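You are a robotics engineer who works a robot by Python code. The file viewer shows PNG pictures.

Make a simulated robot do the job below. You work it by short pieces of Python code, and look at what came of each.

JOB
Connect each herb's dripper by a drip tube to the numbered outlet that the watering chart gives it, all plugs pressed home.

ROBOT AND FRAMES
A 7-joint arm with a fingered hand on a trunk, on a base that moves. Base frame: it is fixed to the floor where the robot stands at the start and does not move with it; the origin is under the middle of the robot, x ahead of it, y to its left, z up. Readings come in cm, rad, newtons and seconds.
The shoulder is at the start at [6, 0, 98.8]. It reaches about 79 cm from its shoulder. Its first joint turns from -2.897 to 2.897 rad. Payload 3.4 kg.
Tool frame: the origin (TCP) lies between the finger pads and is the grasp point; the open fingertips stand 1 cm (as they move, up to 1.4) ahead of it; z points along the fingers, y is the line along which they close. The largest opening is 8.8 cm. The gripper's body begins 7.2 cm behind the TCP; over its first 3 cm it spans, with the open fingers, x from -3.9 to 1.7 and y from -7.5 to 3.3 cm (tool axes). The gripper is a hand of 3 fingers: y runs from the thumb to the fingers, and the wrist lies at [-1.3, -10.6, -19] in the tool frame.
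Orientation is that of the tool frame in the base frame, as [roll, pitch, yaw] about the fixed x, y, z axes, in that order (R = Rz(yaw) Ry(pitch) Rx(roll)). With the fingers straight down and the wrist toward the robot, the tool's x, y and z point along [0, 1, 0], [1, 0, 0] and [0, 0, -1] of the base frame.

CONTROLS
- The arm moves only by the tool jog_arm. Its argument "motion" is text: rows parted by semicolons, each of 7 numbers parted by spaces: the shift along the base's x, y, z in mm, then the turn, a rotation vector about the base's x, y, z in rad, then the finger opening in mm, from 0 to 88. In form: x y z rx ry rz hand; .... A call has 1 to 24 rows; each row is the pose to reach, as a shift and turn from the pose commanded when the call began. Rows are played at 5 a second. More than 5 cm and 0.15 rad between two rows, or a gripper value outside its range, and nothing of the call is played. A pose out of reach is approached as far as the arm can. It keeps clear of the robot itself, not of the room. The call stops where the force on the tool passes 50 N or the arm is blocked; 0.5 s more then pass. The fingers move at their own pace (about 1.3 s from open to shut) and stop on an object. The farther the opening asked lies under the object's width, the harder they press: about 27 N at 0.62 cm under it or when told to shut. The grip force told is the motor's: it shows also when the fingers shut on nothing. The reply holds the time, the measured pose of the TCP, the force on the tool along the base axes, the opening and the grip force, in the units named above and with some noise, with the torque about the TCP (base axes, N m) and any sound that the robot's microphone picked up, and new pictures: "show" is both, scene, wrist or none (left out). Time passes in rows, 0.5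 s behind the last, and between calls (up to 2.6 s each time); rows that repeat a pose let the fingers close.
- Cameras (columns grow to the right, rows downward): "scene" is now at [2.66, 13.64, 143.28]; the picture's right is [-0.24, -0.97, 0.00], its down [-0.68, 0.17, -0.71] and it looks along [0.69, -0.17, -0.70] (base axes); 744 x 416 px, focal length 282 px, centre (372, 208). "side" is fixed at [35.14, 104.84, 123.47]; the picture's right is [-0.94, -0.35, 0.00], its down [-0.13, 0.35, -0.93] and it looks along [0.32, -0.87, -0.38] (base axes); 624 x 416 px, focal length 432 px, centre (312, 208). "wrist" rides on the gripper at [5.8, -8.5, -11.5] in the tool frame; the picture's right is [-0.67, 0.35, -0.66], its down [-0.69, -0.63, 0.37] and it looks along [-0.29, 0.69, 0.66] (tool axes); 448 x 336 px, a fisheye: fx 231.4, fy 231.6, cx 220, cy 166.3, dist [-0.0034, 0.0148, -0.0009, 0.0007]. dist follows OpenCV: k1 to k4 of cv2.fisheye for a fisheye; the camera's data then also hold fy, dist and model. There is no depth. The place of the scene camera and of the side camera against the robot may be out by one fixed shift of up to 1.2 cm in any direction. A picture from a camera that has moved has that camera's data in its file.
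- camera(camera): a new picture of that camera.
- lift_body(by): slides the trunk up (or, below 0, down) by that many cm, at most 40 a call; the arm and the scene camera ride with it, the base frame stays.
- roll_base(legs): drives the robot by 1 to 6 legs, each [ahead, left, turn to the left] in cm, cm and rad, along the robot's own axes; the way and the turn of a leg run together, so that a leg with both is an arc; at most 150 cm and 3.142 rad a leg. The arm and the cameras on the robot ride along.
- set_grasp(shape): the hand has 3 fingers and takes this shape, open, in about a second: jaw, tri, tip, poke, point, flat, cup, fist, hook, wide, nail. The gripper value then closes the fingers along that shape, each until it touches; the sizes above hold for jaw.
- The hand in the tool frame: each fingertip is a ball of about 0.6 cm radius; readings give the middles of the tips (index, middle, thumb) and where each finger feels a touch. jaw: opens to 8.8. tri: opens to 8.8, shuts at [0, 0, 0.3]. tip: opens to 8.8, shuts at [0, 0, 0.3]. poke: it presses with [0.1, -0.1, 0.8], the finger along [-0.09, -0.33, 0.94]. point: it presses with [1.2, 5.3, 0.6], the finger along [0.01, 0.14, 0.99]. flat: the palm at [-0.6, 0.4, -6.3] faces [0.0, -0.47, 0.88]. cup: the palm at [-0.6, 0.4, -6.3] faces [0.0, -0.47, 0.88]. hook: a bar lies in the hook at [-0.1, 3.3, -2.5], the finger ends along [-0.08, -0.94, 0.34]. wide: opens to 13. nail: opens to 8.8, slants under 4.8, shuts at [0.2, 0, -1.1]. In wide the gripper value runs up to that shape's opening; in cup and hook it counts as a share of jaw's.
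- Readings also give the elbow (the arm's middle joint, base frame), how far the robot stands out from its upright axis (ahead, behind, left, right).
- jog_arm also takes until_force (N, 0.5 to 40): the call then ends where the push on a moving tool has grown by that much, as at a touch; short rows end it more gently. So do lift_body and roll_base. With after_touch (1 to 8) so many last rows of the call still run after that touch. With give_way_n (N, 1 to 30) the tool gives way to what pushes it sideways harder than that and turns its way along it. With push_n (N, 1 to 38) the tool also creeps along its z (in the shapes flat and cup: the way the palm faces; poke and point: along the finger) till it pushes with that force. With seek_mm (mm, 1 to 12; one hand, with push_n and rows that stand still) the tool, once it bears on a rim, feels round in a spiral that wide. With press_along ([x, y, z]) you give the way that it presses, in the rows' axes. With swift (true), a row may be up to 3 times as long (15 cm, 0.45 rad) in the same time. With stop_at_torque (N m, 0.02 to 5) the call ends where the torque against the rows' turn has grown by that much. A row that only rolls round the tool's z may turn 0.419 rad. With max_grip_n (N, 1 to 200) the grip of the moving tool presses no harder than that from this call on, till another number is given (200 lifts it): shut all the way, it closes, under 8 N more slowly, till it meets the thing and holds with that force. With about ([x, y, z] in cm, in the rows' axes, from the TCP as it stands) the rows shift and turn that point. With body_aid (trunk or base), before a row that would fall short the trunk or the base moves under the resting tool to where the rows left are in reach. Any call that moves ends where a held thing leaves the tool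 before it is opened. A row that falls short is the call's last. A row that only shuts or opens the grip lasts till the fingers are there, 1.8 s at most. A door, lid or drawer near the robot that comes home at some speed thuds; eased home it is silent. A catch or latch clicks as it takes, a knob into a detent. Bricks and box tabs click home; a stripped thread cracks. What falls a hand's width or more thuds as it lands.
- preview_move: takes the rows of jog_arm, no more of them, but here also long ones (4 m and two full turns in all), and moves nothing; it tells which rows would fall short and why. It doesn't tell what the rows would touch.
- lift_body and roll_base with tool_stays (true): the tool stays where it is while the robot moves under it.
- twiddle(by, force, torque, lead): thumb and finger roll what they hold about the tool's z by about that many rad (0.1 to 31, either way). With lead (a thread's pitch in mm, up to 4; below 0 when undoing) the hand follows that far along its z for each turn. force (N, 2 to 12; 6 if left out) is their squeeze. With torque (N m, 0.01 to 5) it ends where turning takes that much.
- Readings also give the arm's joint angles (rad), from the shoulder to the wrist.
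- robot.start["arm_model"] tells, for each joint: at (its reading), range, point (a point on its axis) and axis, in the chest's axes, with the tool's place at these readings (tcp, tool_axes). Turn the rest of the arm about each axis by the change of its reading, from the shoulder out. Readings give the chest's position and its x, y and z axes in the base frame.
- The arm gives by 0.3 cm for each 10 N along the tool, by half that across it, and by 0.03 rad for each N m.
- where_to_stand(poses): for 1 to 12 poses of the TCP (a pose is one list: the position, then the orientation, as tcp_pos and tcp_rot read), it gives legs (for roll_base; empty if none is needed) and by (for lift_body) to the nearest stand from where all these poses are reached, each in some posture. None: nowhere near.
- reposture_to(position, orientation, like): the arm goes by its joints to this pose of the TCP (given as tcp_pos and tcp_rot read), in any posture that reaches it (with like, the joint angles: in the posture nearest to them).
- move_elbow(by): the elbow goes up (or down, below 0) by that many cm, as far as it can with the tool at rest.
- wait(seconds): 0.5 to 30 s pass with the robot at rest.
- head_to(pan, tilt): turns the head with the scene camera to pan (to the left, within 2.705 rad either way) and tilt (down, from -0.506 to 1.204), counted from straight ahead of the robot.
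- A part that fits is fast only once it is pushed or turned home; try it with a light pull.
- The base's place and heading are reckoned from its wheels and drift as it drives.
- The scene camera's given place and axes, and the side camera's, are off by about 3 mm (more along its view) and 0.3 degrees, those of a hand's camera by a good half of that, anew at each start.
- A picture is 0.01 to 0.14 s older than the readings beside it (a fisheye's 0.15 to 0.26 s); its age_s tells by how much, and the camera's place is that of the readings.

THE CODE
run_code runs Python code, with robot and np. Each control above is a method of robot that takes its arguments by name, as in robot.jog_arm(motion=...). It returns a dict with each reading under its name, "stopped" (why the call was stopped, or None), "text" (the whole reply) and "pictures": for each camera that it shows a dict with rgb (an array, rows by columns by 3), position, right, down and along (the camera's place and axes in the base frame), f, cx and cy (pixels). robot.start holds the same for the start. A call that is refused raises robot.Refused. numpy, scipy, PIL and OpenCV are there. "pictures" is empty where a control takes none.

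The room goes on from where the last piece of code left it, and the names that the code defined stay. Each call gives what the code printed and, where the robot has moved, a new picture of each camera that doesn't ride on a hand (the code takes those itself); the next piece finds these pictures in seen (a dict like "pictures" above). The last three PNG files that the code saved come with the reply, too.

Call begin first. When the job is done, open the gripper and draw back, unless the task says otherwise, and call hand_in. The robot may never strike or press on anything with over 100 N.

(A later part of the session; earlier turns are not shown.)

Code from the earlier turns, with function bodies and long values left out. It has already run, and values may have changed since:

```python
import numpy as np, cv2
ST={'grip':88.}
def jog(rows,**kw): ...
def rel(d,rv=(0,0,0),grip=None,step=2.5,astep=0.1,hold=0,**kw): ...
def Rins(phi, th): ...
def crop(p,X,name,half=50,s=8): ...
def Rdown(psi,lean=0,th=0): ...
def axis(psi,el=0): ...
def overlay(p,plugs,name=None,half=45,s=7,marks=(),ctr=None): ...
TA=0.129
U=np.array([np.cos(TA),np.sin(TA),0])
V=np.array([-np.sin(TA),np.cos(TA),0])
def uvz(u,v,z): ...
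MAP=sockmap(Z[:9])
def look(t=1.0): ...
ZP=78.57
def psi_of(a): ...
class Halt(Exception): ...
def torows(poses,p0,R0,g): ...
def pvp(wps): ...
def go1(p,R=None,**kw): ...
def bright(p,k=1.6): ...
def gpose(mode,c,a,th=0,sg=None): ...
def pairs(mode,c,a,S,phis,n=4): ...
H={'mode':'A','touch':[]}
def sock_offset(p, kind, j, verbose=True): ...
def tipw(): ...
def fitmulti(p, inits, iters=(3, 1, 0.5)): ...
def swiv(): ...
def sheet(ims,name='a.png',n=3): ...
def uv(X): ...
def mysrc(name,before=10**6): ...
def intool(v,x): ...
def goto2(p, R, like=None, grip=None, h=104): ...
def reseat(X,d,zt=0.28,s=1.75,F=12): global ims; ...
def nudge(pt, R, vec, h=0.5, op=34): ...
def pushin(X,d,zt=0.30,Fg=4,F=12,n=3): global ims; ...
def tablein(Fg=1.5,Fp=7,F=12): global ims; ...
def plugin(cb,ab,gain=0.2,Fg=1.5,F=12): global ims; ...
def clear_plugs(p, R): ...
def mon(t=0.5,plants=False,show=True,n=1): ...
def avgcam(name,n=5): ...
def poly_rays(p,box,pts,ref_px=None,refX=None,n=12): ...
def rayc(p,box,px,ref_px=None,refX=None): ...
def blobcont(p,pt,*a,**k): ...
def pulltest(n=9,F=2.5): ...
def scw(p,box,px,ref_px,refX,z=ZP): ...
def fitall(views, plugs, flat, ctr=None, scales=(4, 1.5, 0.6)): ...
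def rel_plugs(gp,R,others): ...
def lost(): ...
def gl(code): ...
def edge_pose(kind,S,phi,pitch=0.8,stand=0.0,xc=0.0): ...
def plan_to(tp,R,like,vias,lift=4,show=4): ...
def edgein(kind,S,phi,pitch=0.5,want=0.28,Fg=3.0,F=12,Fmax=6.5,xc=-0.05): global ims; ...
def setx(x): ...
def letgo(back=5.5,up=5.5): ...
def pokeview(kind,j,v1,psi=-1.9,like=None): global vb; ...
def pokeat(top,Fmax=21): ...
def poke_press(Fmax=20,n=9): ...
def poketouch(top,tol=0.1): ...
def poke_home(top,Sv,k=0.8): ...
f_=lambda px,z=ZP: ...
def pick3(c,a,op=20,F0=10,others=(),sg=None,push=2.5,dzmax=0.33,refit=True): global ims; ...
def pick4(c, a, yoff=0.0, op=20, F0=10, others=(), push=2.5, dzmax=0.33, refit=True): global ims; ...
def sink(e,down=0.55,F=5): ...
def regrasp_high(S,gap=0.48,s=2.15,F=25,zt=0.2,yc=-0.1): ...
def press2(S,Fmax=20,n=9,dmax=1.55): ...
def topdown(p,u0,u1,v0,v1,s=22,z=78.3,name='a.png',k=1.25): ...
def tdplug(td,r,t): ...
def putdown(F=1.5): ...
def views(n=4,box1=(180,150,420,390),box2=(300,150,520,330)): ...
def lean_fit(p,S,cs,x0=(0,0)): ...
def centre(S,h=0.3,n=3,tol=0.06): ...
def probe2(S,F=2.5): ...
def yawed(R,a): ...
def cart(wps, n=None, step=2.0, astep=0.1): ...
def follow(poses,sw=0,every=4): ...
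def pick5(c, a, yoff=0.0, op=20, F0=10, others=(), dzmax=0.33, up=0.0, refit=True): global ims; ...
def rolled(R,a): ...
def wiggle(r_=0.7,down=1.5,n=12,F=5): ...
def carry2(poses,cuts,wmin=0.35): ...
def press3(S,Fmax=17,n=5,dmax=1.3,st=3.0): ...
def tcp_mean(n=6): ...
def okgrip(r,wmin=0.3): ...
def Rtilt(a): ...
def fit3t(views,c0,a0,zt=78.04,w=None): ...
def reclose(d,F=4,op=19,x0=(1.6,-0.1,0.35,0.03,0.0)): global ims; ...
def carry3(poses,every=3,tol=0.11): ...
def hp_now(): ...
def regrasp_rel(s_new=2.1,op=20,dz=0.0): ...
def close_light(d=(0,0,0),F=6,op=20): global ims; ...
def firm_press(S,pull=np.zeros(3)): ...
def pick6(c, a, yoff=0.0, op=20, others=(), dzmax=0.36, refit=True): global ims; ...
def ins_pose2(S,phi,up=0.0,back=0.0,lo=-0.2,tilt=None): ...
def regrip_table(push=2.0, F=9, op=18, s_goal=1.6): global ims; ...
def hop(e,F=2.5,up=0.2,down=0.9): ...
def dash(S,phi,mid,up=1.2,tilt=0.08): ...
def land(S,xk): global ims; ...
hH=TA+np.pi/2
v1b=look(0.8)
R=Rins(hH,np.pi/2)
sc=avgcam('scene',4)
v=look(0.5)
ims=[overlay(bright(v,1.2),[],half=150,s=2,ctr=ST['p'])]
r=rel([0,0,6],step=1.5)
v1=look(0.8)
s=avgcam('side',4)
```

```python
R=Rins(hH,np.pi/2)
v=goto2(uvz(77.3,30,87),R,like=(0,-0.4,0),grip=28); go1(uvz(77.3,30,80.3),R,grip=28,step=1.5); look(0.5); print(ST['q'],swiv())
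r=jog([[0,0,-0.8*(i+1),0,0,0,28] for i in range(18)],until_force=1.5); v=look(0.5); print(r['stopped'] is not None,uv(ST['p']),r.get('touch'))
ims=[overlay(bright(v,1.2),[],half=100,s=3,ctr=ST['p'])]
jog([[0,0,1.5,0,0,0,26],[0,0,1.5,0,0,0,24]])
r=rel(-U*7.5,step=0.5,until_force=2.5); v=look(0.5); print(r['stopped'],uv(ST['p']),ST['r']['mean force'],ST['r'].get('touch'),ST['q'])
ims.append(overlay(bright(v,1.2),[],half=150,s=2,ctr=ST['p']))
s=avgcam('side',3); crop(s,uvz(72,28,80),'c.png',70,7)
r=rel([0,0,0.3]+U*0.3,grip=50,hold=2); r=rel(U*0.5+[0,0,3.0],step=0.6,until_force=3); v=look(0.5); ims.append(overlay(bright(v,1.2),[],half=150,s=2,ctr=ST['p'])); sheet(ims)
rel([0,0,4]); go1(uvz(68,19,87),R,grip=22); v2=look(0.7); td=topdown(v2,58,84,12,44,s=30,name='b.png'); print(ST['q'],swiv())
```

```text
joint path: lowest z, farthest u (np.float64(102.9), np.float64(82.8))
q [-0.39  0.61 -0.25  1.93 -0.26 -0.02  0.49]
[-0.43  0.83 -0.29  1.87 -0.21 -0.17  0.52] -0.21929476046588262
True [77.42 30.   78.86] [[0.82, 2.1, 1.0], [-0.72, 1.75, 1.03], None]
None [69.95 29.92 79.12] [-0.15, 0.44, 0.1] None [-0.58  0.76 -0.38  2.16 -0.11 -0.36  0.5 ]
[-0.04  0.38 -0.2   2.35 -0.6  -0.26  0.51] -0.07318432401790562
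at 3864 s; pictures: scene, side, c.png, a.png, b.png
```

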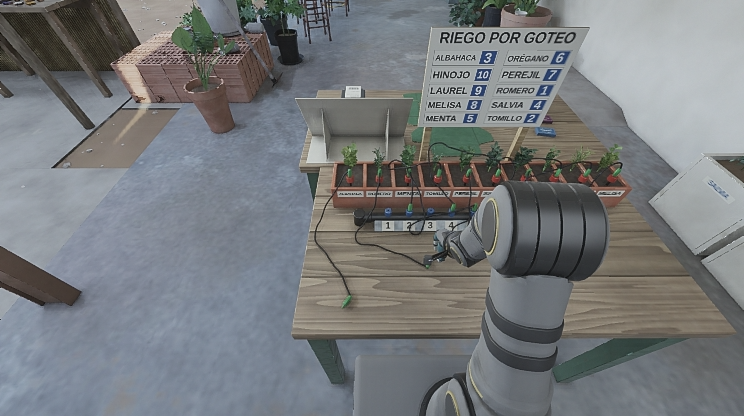

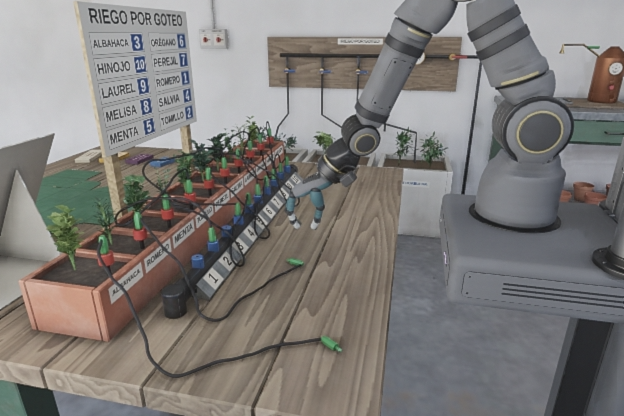

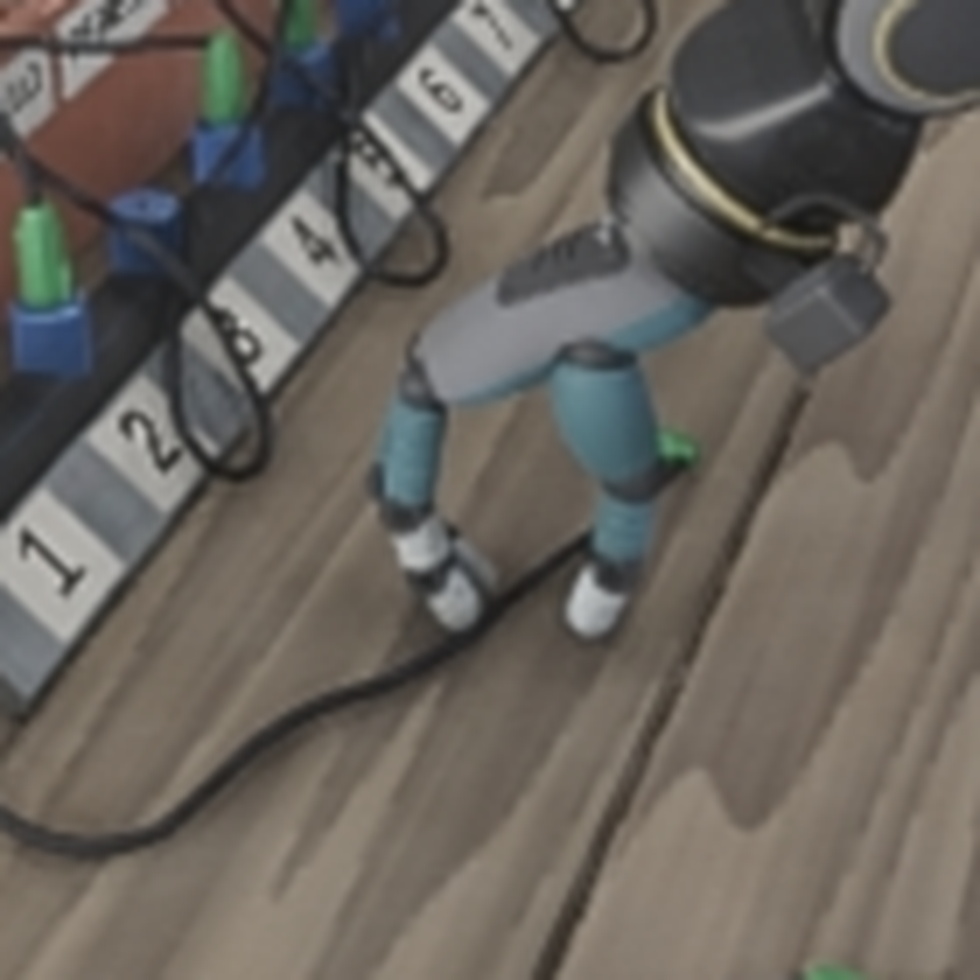

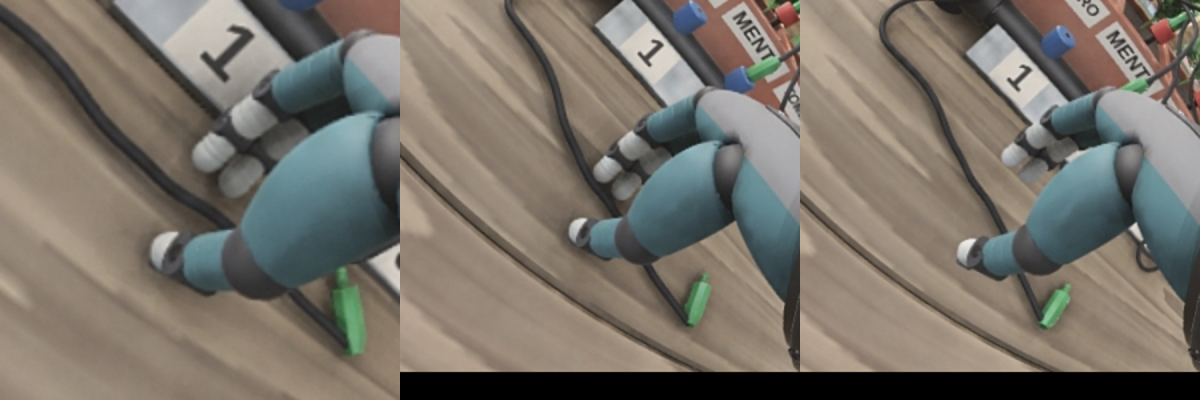

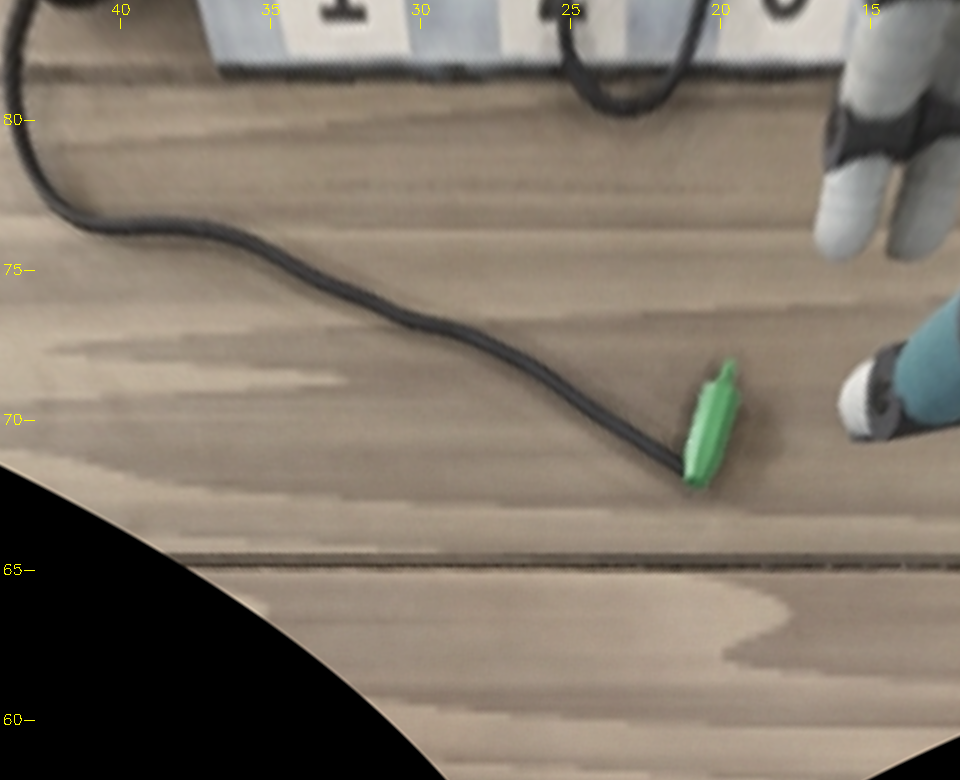

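```python
c,a=tdplug(td,(696,486),(730,361)); c,a=fitmulti(v2,[(c,a)])[0]; rear=c-a*2.96; print(uv(rear),psi_of(a)-TA)
R=Rins(hH,np.pi/2); op=50; th_=R@np.array([0,-(op/20+0.72),0.3])
def thumb_at(ang,rad=2.5): P=rear+axis(TA+ang)*rad; P[2]=ZP; return P-th_
a0_=psi_of(a)-TA+0.72; tp=thumb_at(a0_)
go1(tp+[0,0,2.0],R,grip=op,step=1.5); v=look(0.6); d=tp-ST['p']; ims=[overlay(bright(v,1.3),[(c,a)],half=70,s=4,ctr=c,marks=[tp+th_])]
r=jog([[d[0]*10,d[1]*10,-4,0,0,0,op],[d[0]*10,d[1]*10,-8,0,0,0,op]]+[[d[0]*10,d[1]*10,-8-0.9*(i+1),0,0,0,op] for i in range(18)],until_force=1.5); v=look(0.5); dz=ST['p'][2]-tp[2]; print('dz',dz,r.get('touch'))
ims.append(overlay(bright(v,1.3),[(c,a)],half=70,s=4,ctr=c))
if dz<0.5:
    z=ST['p'][2]+0.15
    poses=[(np.r_[thumb_at(t)[:2],z],R) for t in np.linspace(a0_,-0.98,11)]
    r=jog(torows(poses,ST['p'],ST['R'],op),until_force=4); v=look(0.5); print(r['stopped']); ims.append(overlay(bright(v,1.3),[],half=70,s=4,ctr=rear))
    rel(U*0.3+[0,0,0.3]); rel([0,0,4],step=1.2); go1(uvz(68,19,85),R,grip=22); v2=look(0.7); td=topdown(v2,60,80,12,34,s=36,name='b.png'); print(ST['q'],swiv())
sheet(ims)
```

```text
multi [([67.68, 28.67], -0.17)] 0.12
[67.87 20.9  78.57] -0.29020322017589884
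dz 0.15805415710713078 [None, [-0.8, 3.05, 0.97], None]
None
[-0.06  0.46 -0.22  2.33 -0.56 -0.33  0.47] -0.10065808504396459
at 3878 s; pictures: scene, side, b.png, a.png
```

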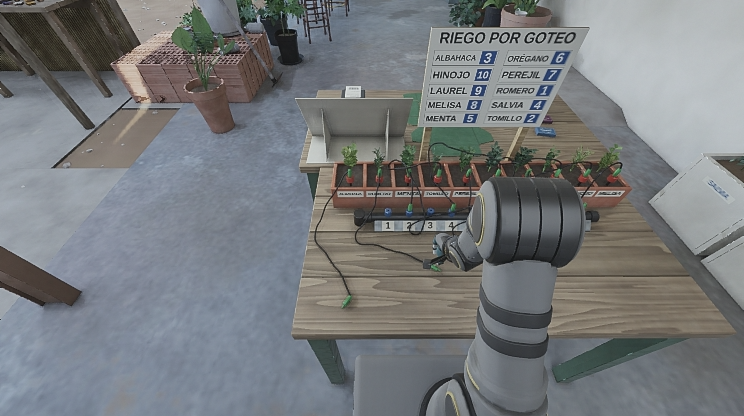

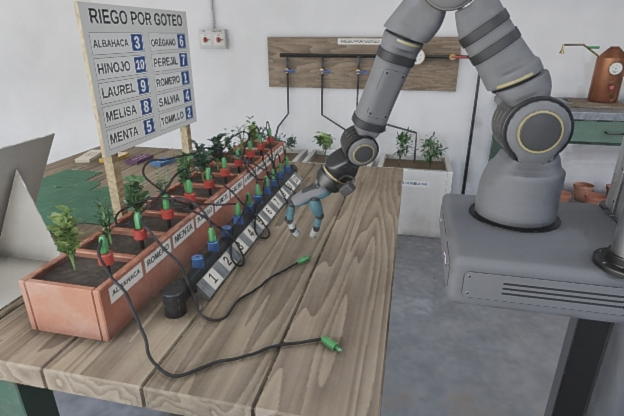

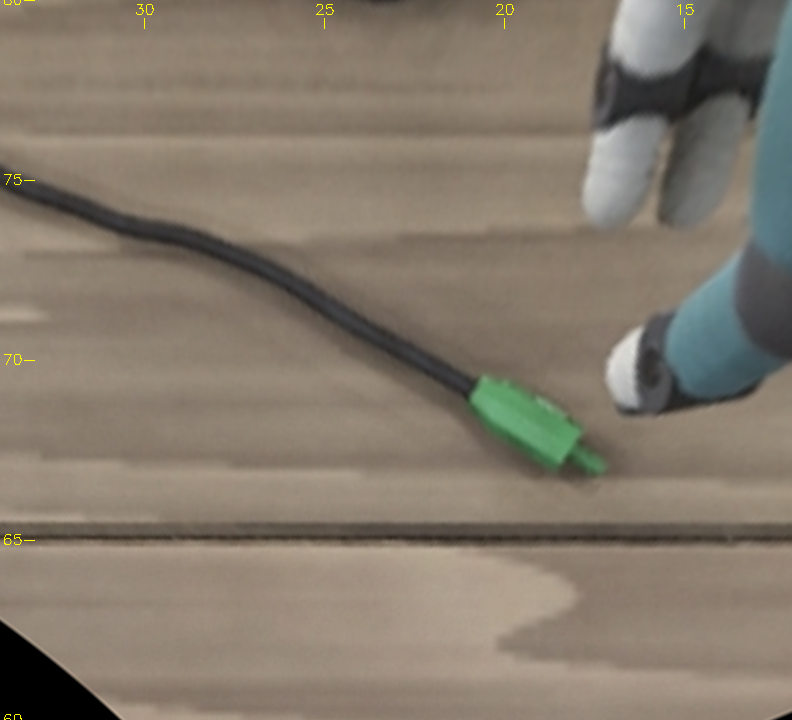

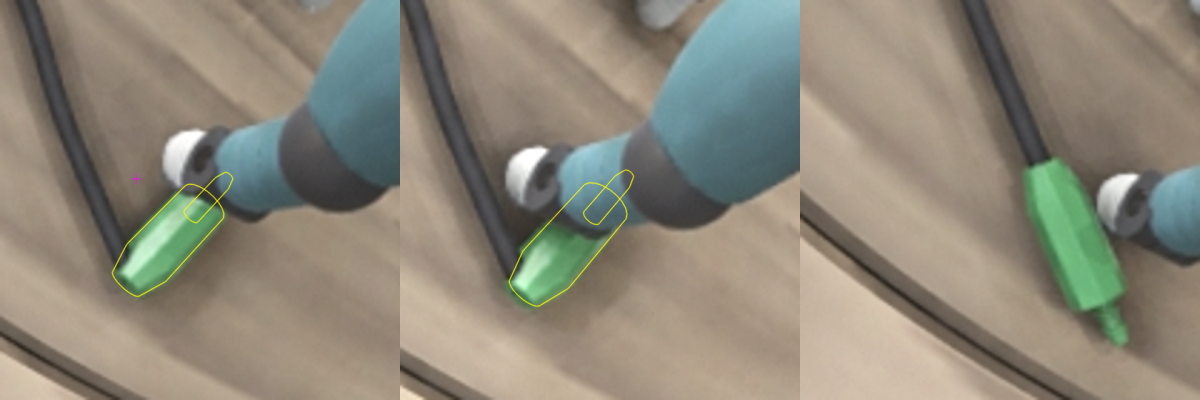

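```python
c,a=tdplug(td,(476,388),(604,470)); c,a=fitmulti(v2,[(c,a)])[0]; print(uv(c),psi_of(a)-TA)
o=pairs('A',c,a,MAP['b'][0],[0.1,0.25,0.0],n=3)
gp,R=gpose('A',c,a); go1(gp+[0,0,3.5],R,grip=20); v=look(0.6); print(ST['q'],swiv())
d=sock_offset(v,'b',0)
c,a=fitmulti(v,[(c,a)])[0]
ims=[]
try:
    c,a=pick5(c,a,0.0,20,F0=9)
except Halt as e: print('halt',e)
print(ST['r'].get('touch'),ST['q'],swiv()); sheet(ims,n=4)
```

```text
multi [([64.63, 26.54], -2.0)] 0.17
[67.42 18.33 78.57] -2.12857650242022
A 1.96 phi 0.1 g [-0.06  0.71  0.    2.22  0.84 -0.48 -0.27] 0 i [-0.47  1.33 -0.    1.43  1.04 -1.37  1.24]
A 2.11 phi 0.25 g [-0.06  0.71  0.    2.22  0.84 -0.48 -0.27] 0 i [-0.41  1.29 -0.    1.54  0.82 -1.35  1.34]
A 2.17 phi 0.0 g [-0.06  0.71  0.    2.22  0.84 -0.48 -0.27] 0 i [-0.5   1.36  0.    1.33  1.18 -1.39  1.16]
wd grasp 31.9 29.6 ins [48.3, 46.4, 49.8]
[-0.69  0.7  -0.64  2.26  0.36 -0.19  0.45] -0.40862432185648373
   offset [0. 0. 0.] holes [] outlines [] 
multi [([64.61, 26.46], -2.01)] 0.18
multi [([64.58, 26.64], -2.02)] 0.15
down dz 0.00 tool [-1.46 -0.35  0.31] [0.11, 0.2, 2.28] [None, None, [0.34, -1.92, 1.05]] [None, None, [0.24, -1.92, 0.93]]
slid [-1.3   0.16  0.42] [-0.17, 0.11, 1.54] [None, None, [0.3, -1.93, 1.08]]
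shut 0.71 9.5 [[0.5, 0.65, 0.4], [-0.82, 0.64, 0.3], [0.05, -0.65, 0.28]] None dz 0.24
t 3891 w 0.62 g 8.9 x [ 1.43 -0.08  0.47  0.04  0.1   0.22] tip [-2.49 -0.18  0.22] (0.17, 59, np.float64(-0.07), np.float64(0.05)) 
t 3893 w 0.66 g 9.1 x [ 1.44 -0.03  0.56  0.03  0.1   0.16] tip [-2.5  -0.11  0.32] (0.19, 59, np.float64(-0.02), np.float64(0.02)) 
t 3894 w 0.75 g 9.2 x [ 1.4  -0.02  0.52  0.05  0.08  0.11] tip [-2.47 -0.15  0.33] (0.11, 60, np.float64(-0.01), np.float64(0.05)) 
[[0.65, 0.68, 0.34], [-0.91, 0.53, 0.23], [0.11, -0.63, 0.25]] [-0.65  0.76 -0.57  2.25  0.37 -0.25  0.47] -0.4092553328156525
at 3894 s; pictures: scene, side, a.png
```

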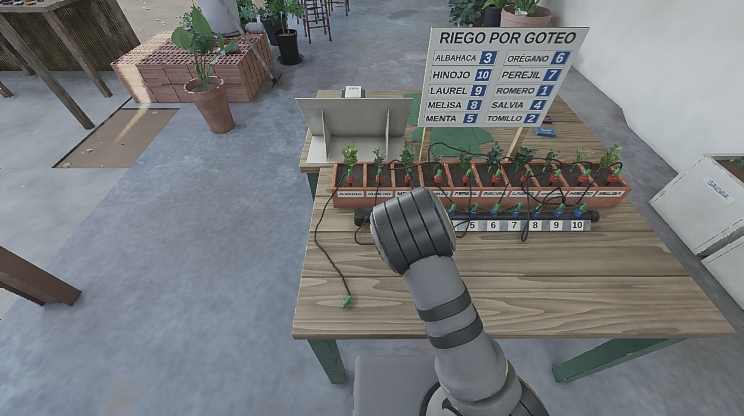

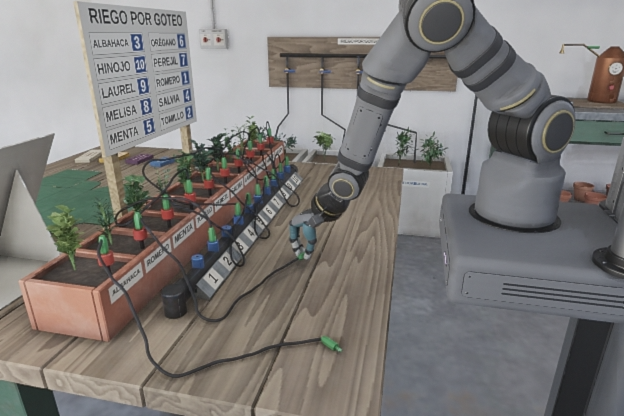

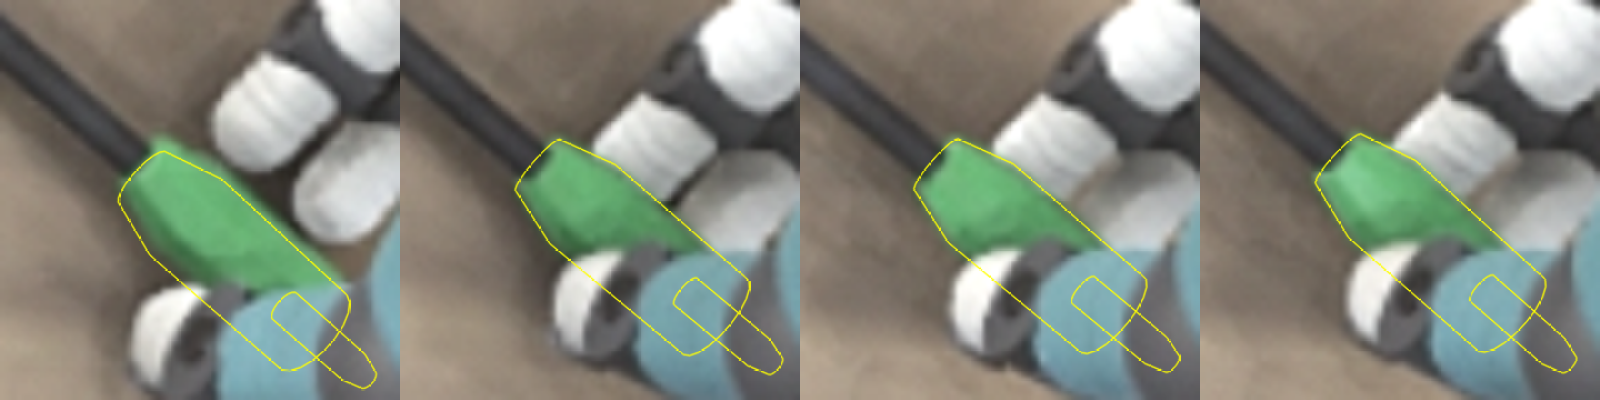

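```python
ims=[]
try:
    for push in (1.5,2.5,2.0):
        z1,z2=regrip_table(push,F=9,s_goal=1.75); t=ST['r'].get('touch')
        if 0.2<=z2<=0.46 and abs(z2-z1)<0.06 and 1.35<H['x'][0]<1.78 and max(x[2] for x in t)<0.42: print('good'); break
except Halt as e: print('halt',e)
sheet(ims,n=4); print(ST['q'],swiv(),uv(ST['p']))
```

```text
multi [([64.42, 26.55], -2.03)] 0.15
shut 0.94 9.1 [[0.5, 0.48, 0.24], [-0.87, 0.46, 0.44], [-0.04, -0.72, 0.16]] None
t 3905 w 0.90 g 9.4 x [ 1.65 -0.12  0.51  0.07  0.05  0.11] tip [-2.72 -0.32  0.39] (0.18, 55, np.float64(-0.11), np.float64(0.1)) 
t 3907 w 0.90 g 8.9 x [ 1.63 -0.11  0.52  0.07  0.05  0.13] tip [-2.7  -0.3   0.38] (0.16, 55, np.float64(-0.1), np.float64(0.09)) 
     [[0.46, 0.47, 0.25], [-1.01, 0.37, 0.37], [-0.07, -0.62, 0.13]]
multi [([64.48, 26.56], -2.06)] 0.25
shut 0.74 8.5 [[0.58, 0.59, 0.27], [-0.87, 0.62, 0.28], [-0.07, -0.69, 0.4]] None
t 3917 w 0.74 g 8.9 x [ 1.58 -0.    0.51  0.03  0.    0.17] tip [-2.66 -0.08  0.5 ] (0.18, 57, np.float64(0.0), np.float64(0.0)) 
t 3918 w 0.74 g 8.7 x [ 1.55 -0.01  0.49  0.   -0.04  0.2 ] tip [-2.63 -0.02  0.59] (0.22, 58, np.float64(-0.0), np.float64(-0.04)) 
     [[0.59, 0.54, 0.35], [-0.97, 0.67, 0.3], [0.05, -0.59, 0.31]]
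multi [([64.64, 26.41], -2.04)] 0.27
shut 0.49 8.8 [[0.53, 0.45, 0.47], [-0.95, 0.33, 0.34], [0.08, -0.92, 0.48]] None
t 3928 w 0.47 g 9.2 x [ 1.56 -0.13  0.53  0.06  0.06  0.14] tip [-2.63 -0.3   0.38] (0.16, 56, np.float64(-0.13), np.float64(0.08)) 
t 3930 w 0.68 g 9.4 x [ 1.62 -0.16  0.49  0.04  0.05  0.2 ] tip [-2.69 -0.27  0.35] (0.16, 57, np.float64(-0.15), np.float64(0.04)) 
     [[0.41, 0.41, 0.39], [-0.99, 0.41, 0.41], [-0.14, -0.75, 0.22]]
[-0.67  0.8  -0.59  2.22  0.43 -0.23  0.48] -0.4399543867809568 [68.29 19.56 79.65]
at 3930 s; pictures: scene, side, a.png
```

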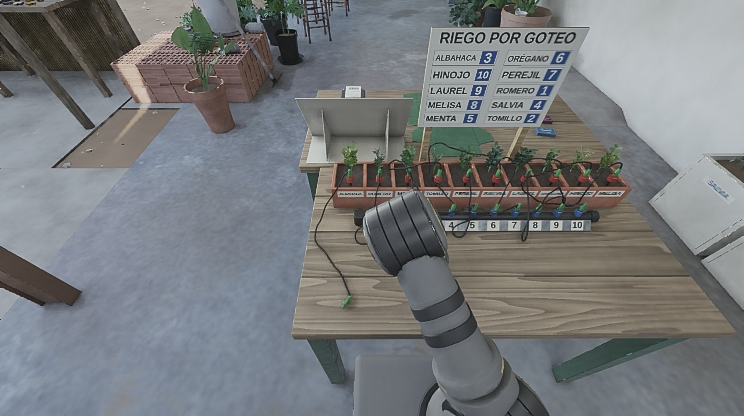

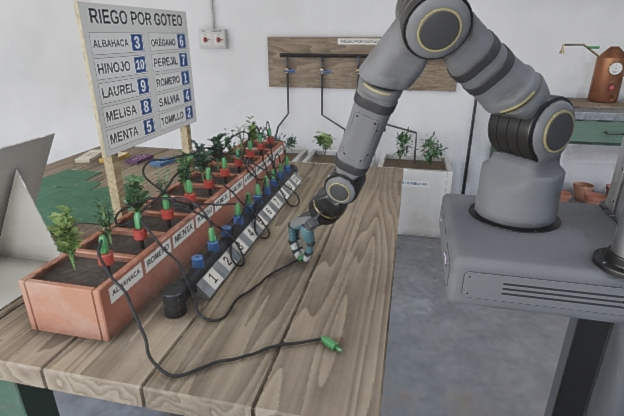

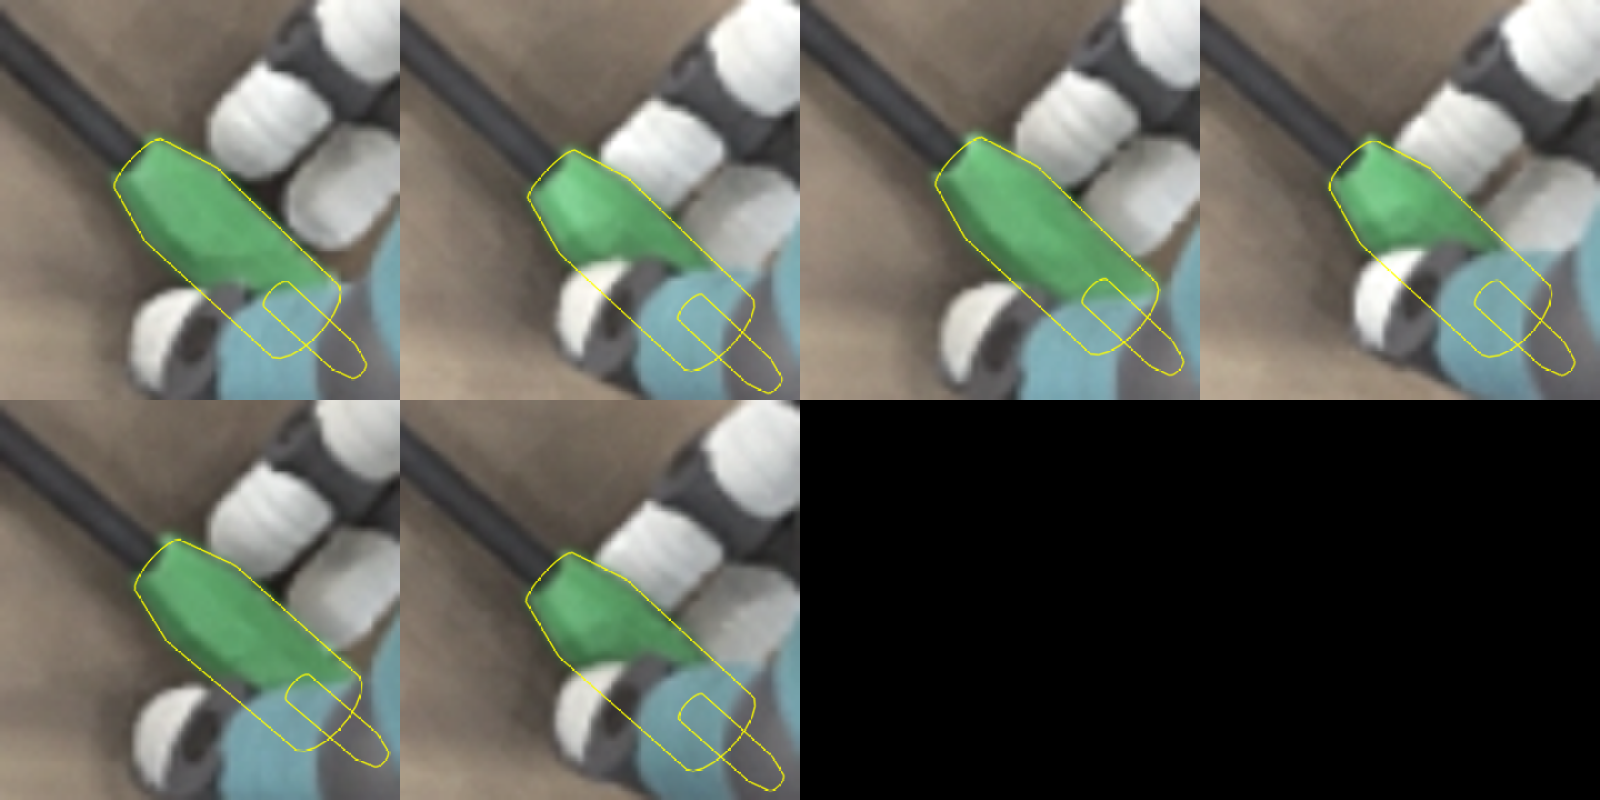

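```python
ims=[]
for i in range(3): mon(1.0,n=2); print(ST['r'].get('touch'))
print(mysrc('pick4')[-900:]); sheet(ims)
```

```text
t 3931 w 0.68 g 9.1 x [ 1.61 -0.18  0.45  0.04  0.03  0.19] tip [-2.69 -0.28  0.37] (0.18, 58, np.float64(-0.18), np.float64(0.02)) 
[[0.41, 0.31, 0.3], [-0.9, 0.36, 0.27], [-0.07, -0.79, 0.12]]
t 3933 w 0.72 g 8.6 x [ 1.61 -0.18  0.45  0.04  0.03  0.16] tip [-2.69 -0.28  0.38] (0.21, 58, np.float64(-0.18), np.float64(0.02)) 
[[0.49, 0.43, 0.27], [-0.99, 0.31, 0.28], [-0.11, -0.74, 0.24]]
t 3934 w 0.72 g 8.8 x [ 1.58 -0.15  0.47  0.06  0.03  0.18] tip [-2.66 -0.3   0.4 ] (0.19, 59, np.float64(-0.15), np.float64(0.06)) 
[[0.52, 0.53, 0.27], [-1.0, 0.43, 0.26], [-0.1, -0.71, 0.19]]
)@p['tR']; print('down dz %.2f'%dz,'tool',c_t,ST['r']['mean force'],t1,t2); ims=[overlay(bright(p,1.4),[(c,a)],half=36,s=5,ctr=p['tp']+p['tR']@[0.6,0,0.3])]
    if dz>dzmax or not ont(): sheet(ims,n=1); raise Halt('fingers stand on something')
    if abs(c_t[1])>0.25:
        e=R[:,1]*(c_t[1]+0.05)*10; jog([[0,0,0.5,0,0,0,op],[e[0]/2,e[1]/2,0.5,0,0,0,op],[e[0],e[1],0.5,0,0,0,op],[e[0],e[1],0,0,0,0,op]]); p=look(0.5); c_t=(c-p['tp'])@p['tR']; print('slid',c_t,ST['r']['mean force'],ST['r'].get('touch'))
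    r=jog([[0,0,0,0,0,0,op]]*2+[[0,0,0,0,0,0,0]]*4,max_grip_n=F0,push_n=push); print('shut',r['width'],r['grip_force'],r.get('touch'),r['stopped'])
    if r['width']>1.3: sheet(ims,n=1); raise Halt('did not shut')
    H.update(mode='A',touch=[],x=np.array([abs(c_t[0]),-0.12,0.4,0.04,0.0]),snap=False)
    r=rel([0,0,1.4],step=0.6); note_touch(r); mon(0.5); lost(); mon(0.5,n=2)
    return c,a
at 3934 s; pictures: scene, side, a.png
```

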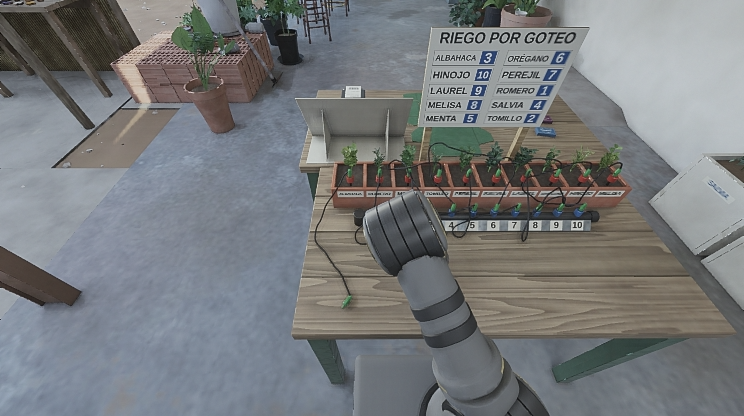

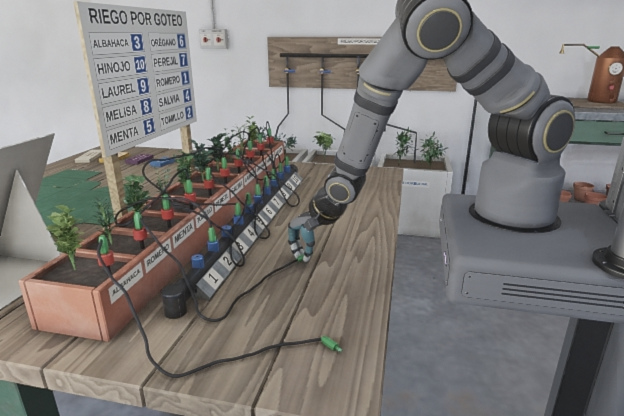

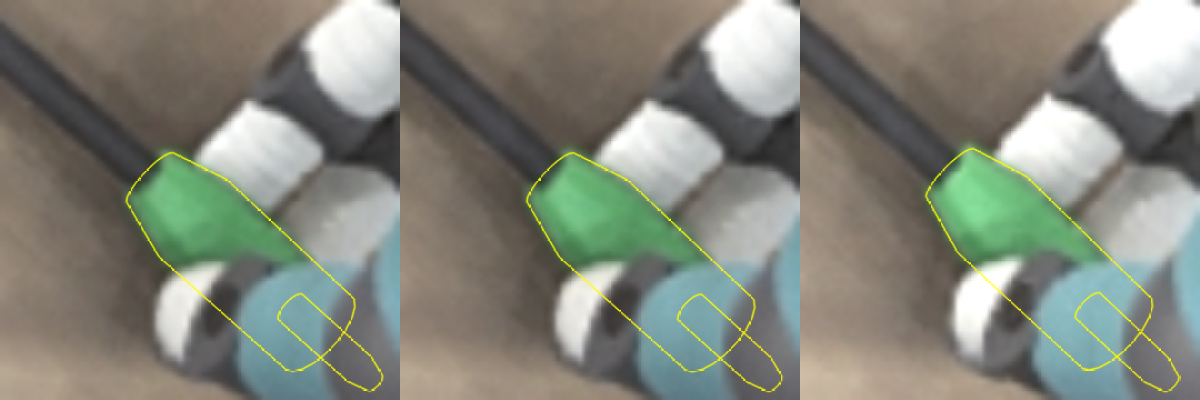

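```python
S=MAP['b'][0]+0.0*U-0.05*V; H['snap']=False
wps,poses=dash(S,0.15,[(uvz(69,22,83),0.95,1.1),(uvz(72,27,88),0.5,0.45),(uvz(78.5,30.5,90),TA+0.15,0.08)],tilt=0.03)
print(len(poses)); follow(poses,sw=-0.35,every=3); t_=pvp([(p_,Rins(h_,t_)) for p_,h_,t_ in wps[1:]]); print(t_); assert 'every row' in t_ and len(poses)<=24
ims=[]; mon(0.5); xk=H['x'][:5].copy(); assert xk[2]<0.53
r=jog(torows(poses,ST['p'],ST['R'],0)); print(r['stopped'],r['width'],r.get('touch'),r['time_s'],ST['q'])
dpt=land(S,xk); print('depth',dpt)
s=avgcam('side',3); crop(s,S+[0,0,1.5],'c.png',24,20); sheet(ims,n=4)
```

```text
17
0 [68.46 20.17 80.49] [-0.56  0.73 -0.5   2.27  0.3  -0.32  0.61] m 0.30 jump 0.13 wd 30.7
3 [69. 22. 83.] [-0.54  0.69 -0.52  2.4  -0.03 -0.6   1.18] m 0.17 jump 0.13 wd 27.6
6 [70.5 24.5 85.5] [-0.64  0.73 -0.48  2.44  0.26 -0.83  1.39] m 0.12 jump 0.12 wd 26.5
9 [72. 27. 88.] [-0.8   0.84 -0.4   2.38  0.72 -1.03  1.55] m 0.19 jump 0.17 wd 28.0
12 [76.87 29.63 89.5 ] [-0.85  1.02 -0.35  2.07  1.09 -1.13  1.53] m 0.50 jump 0.12 wd 35.4
15 [82.9  31.56 89.04] [-0.76  1.24 -0.31  1.66  1.2  -1.23  1.47] m 0.78 jump 0.02 wd 43.7
16 [85.37 31.93 88.04] [-0.71  1.31 -0.31  1.52  1.2  -1.2   1.41] m 0.75 jump 0.06 wd 46.2
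every row is in reach
t 3935 w 0.72 g 9.5 x [ 1.59 -0.15  0.47  0.06  0.03  0.19] tip [-2.66 -0.32  0.39] (0.19, 57, np.float64(-0.15), np.float64(0.07)) 
None 0.69 [[0.45, 0.48, 0.32], [-0.9, 0.41, 0.31], [0.01, -0.77, 0.31]] 3938.7 [-0.37  1.27  0.09  1.52  0.88 -1.43  1.26]
t 3939 w 0.69 g 9.1 x [ 1.54 -0.16  0.54  0.05  0.16  0.17] tip [-2.58 -0.3   0.12] (0.17, 59, np.float64(-0.15), np.float64(0.08)) 
[[0.47, 0.51, 0.38], [-0.91, 0.38, 0.26], [-0.01, -0.81, 0.31]] [-0.12  0.17  1.43]
landed True [0.69, -0.63, 2.53] 0.67 [[0.48, 0.44, 0.3], [-0.9, 0.41, 0.32], [0.06, -0.8, 0.34]] [-0.05 -0.24 -0.09]
depth 0.09101080669826445
at 3943 s; pictures: scene, side, c.png, a.png
```

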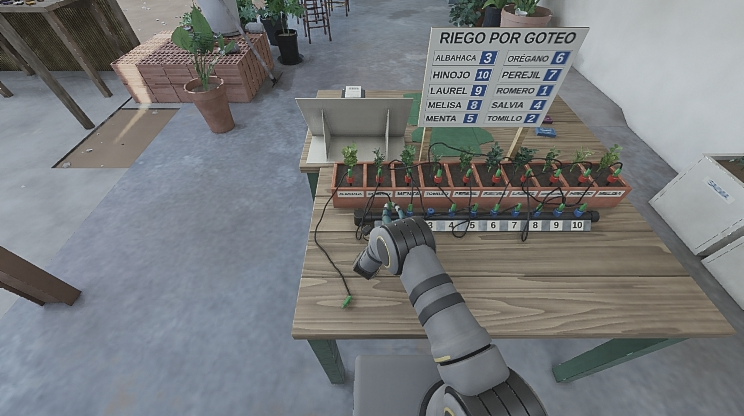

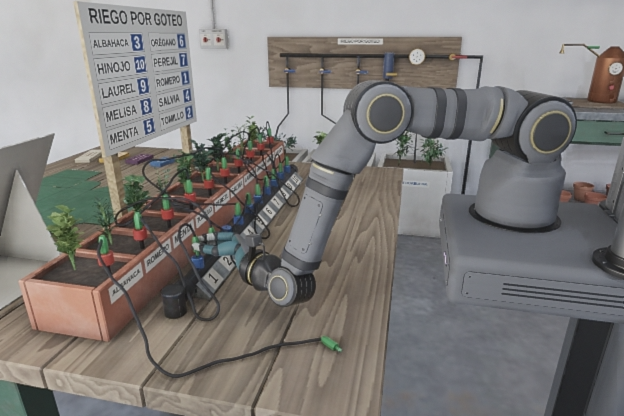

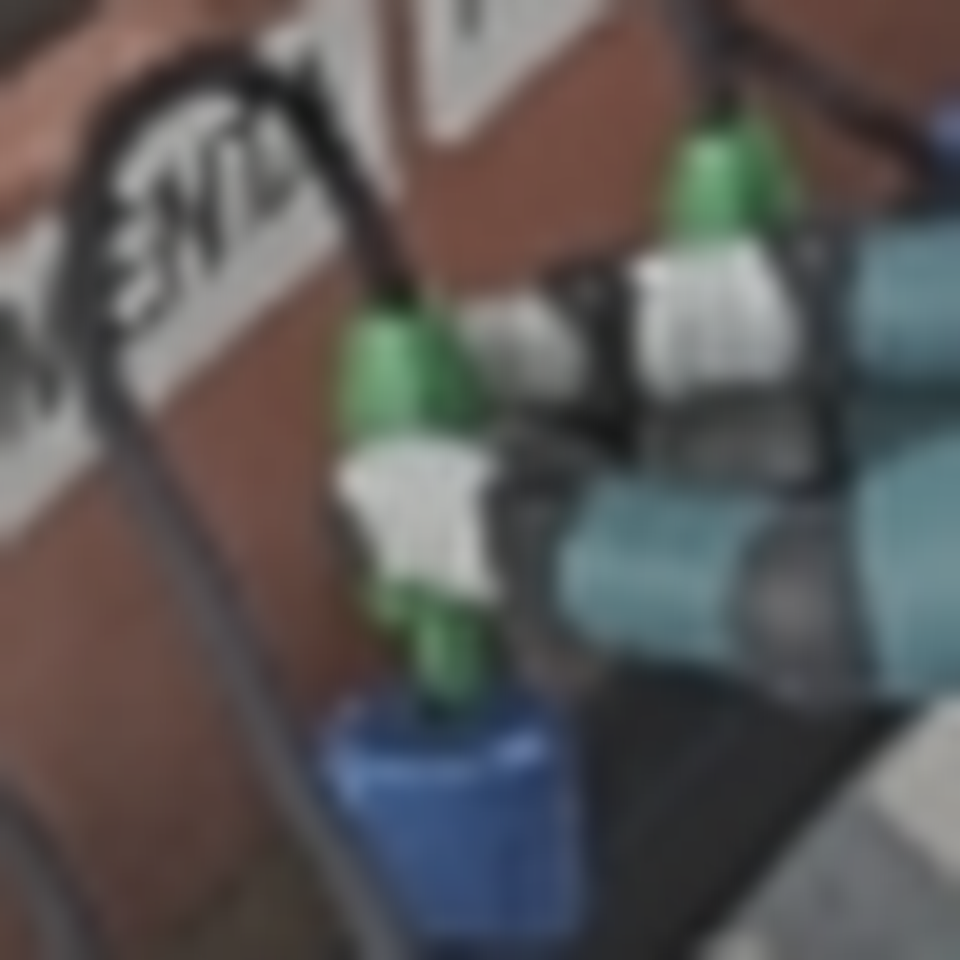

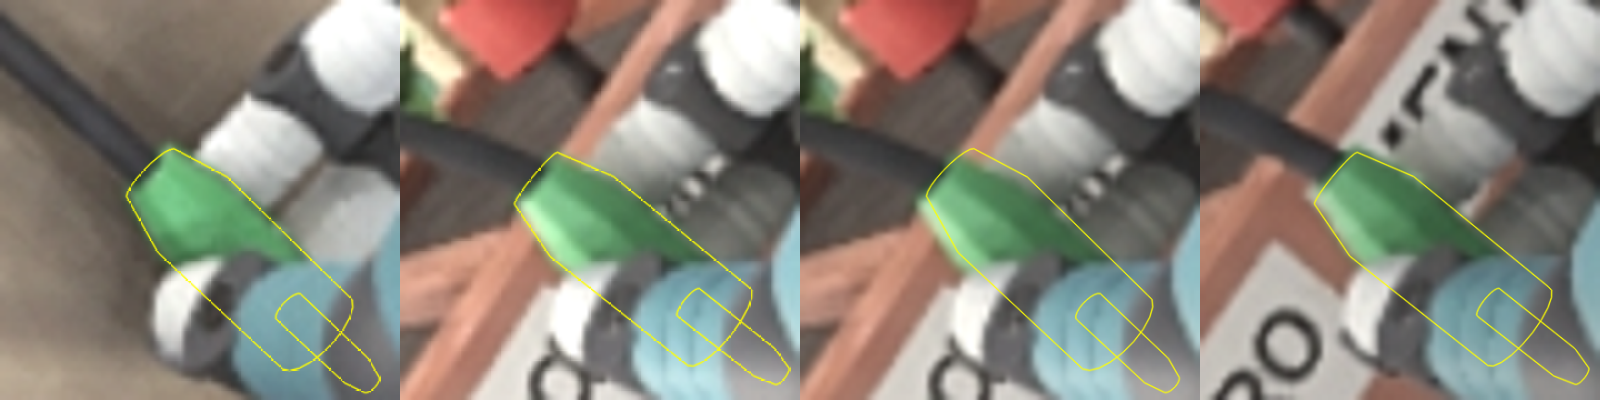

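```python
ims=[]
dpt,p=hop(V*0.33+U*0.08,up=0.25,down=1.0); ims.append(intool(p,H['x'][:5])); print(ST['r'].get('touch'))
s=avgcam('side',3); crop(s,S+[0,0,1.5],'c.png',24,20); sheet(ims)
```

```text
hop True [0.27, -0.96, 1.81] 0.68 [ 0.13  0.33 -0.35]
[[0.52, 0.53, 0.28], [-0.96, 0.42, 0.32], [0.05, -0.82, 0.3]]
at 3946 s; pictures: scene, side, c.png, a.png
```

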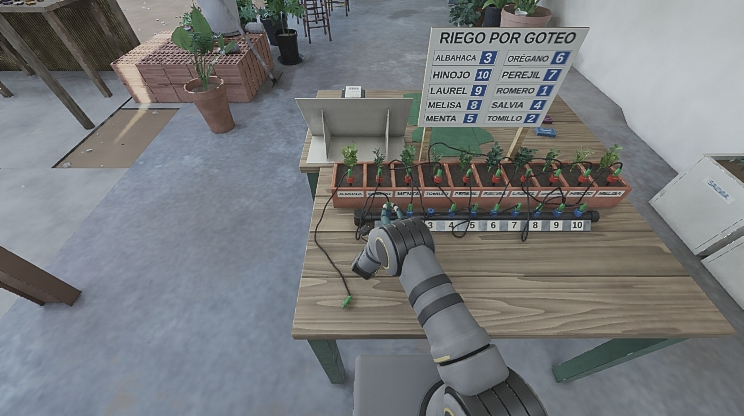

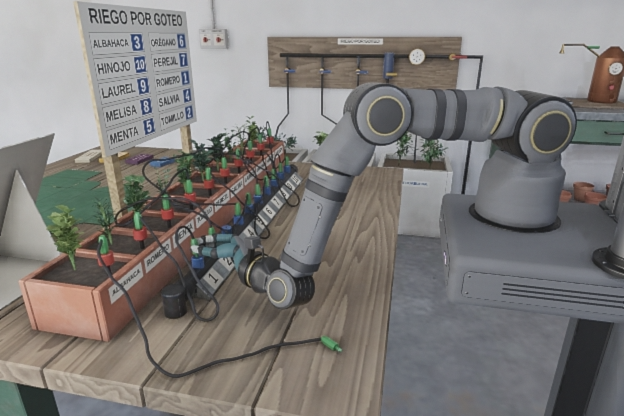

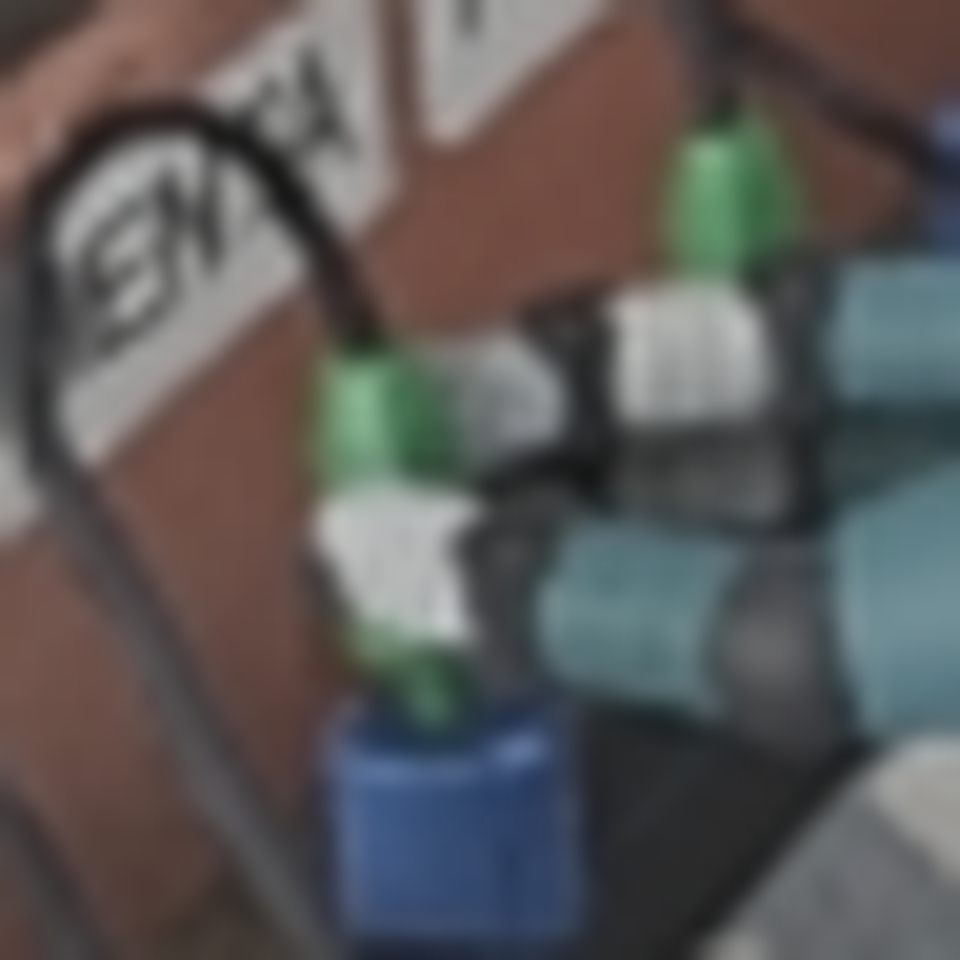

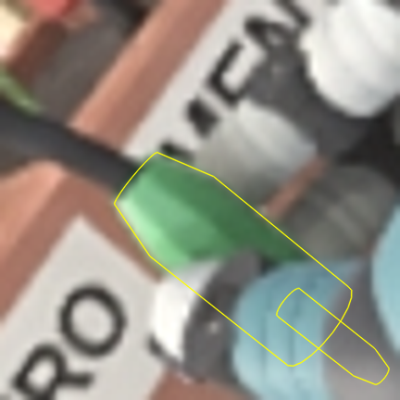

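```python
ims=[]
p=sink(-0.1*U-0.12*V,0.7,5.0); print(ST['r'].get('touch'),uv(tipw()-S)); ims.append(intool(p,H['x'][:5]))
if ST['r']['mean force'][2]<4.5: p=wiggle(0.5,2.5,12,4.5); ims.append(intool(p,H['x'][:5]))
mon(0.5,n=2); print('axis',uv(ST['R']@H['a']),uv(tipw()-S))
s=avgcam('side',4); crop(s,S+[0,0,1.5],'c.png',24,20); sheet(ims)
```

```text
sink False [0.32, -0.72, 6.6] [0.03, -0.05, 0.0] 0.52 depth 0.86
[[0.49, 0.49, 0.29], [-0.94, 0.37, 0.2], [0.04, -0.75, 0.25]] [-0.01  0.22 -0.86]
t 3950 w 0.50 g 9.2 x [ 1.44 -0.17  0.56  0.08  0.15  0.03] tip [-2.48 -0.36  0.18] (0.21, 66, np.float64(-0.16), np.float64(0.09)) 
axis [-0.13  0.05 -0.99] [ 0.04  0.29 -0.76]
at 3950 s; pictures: scene, side, c.png, a.png
```

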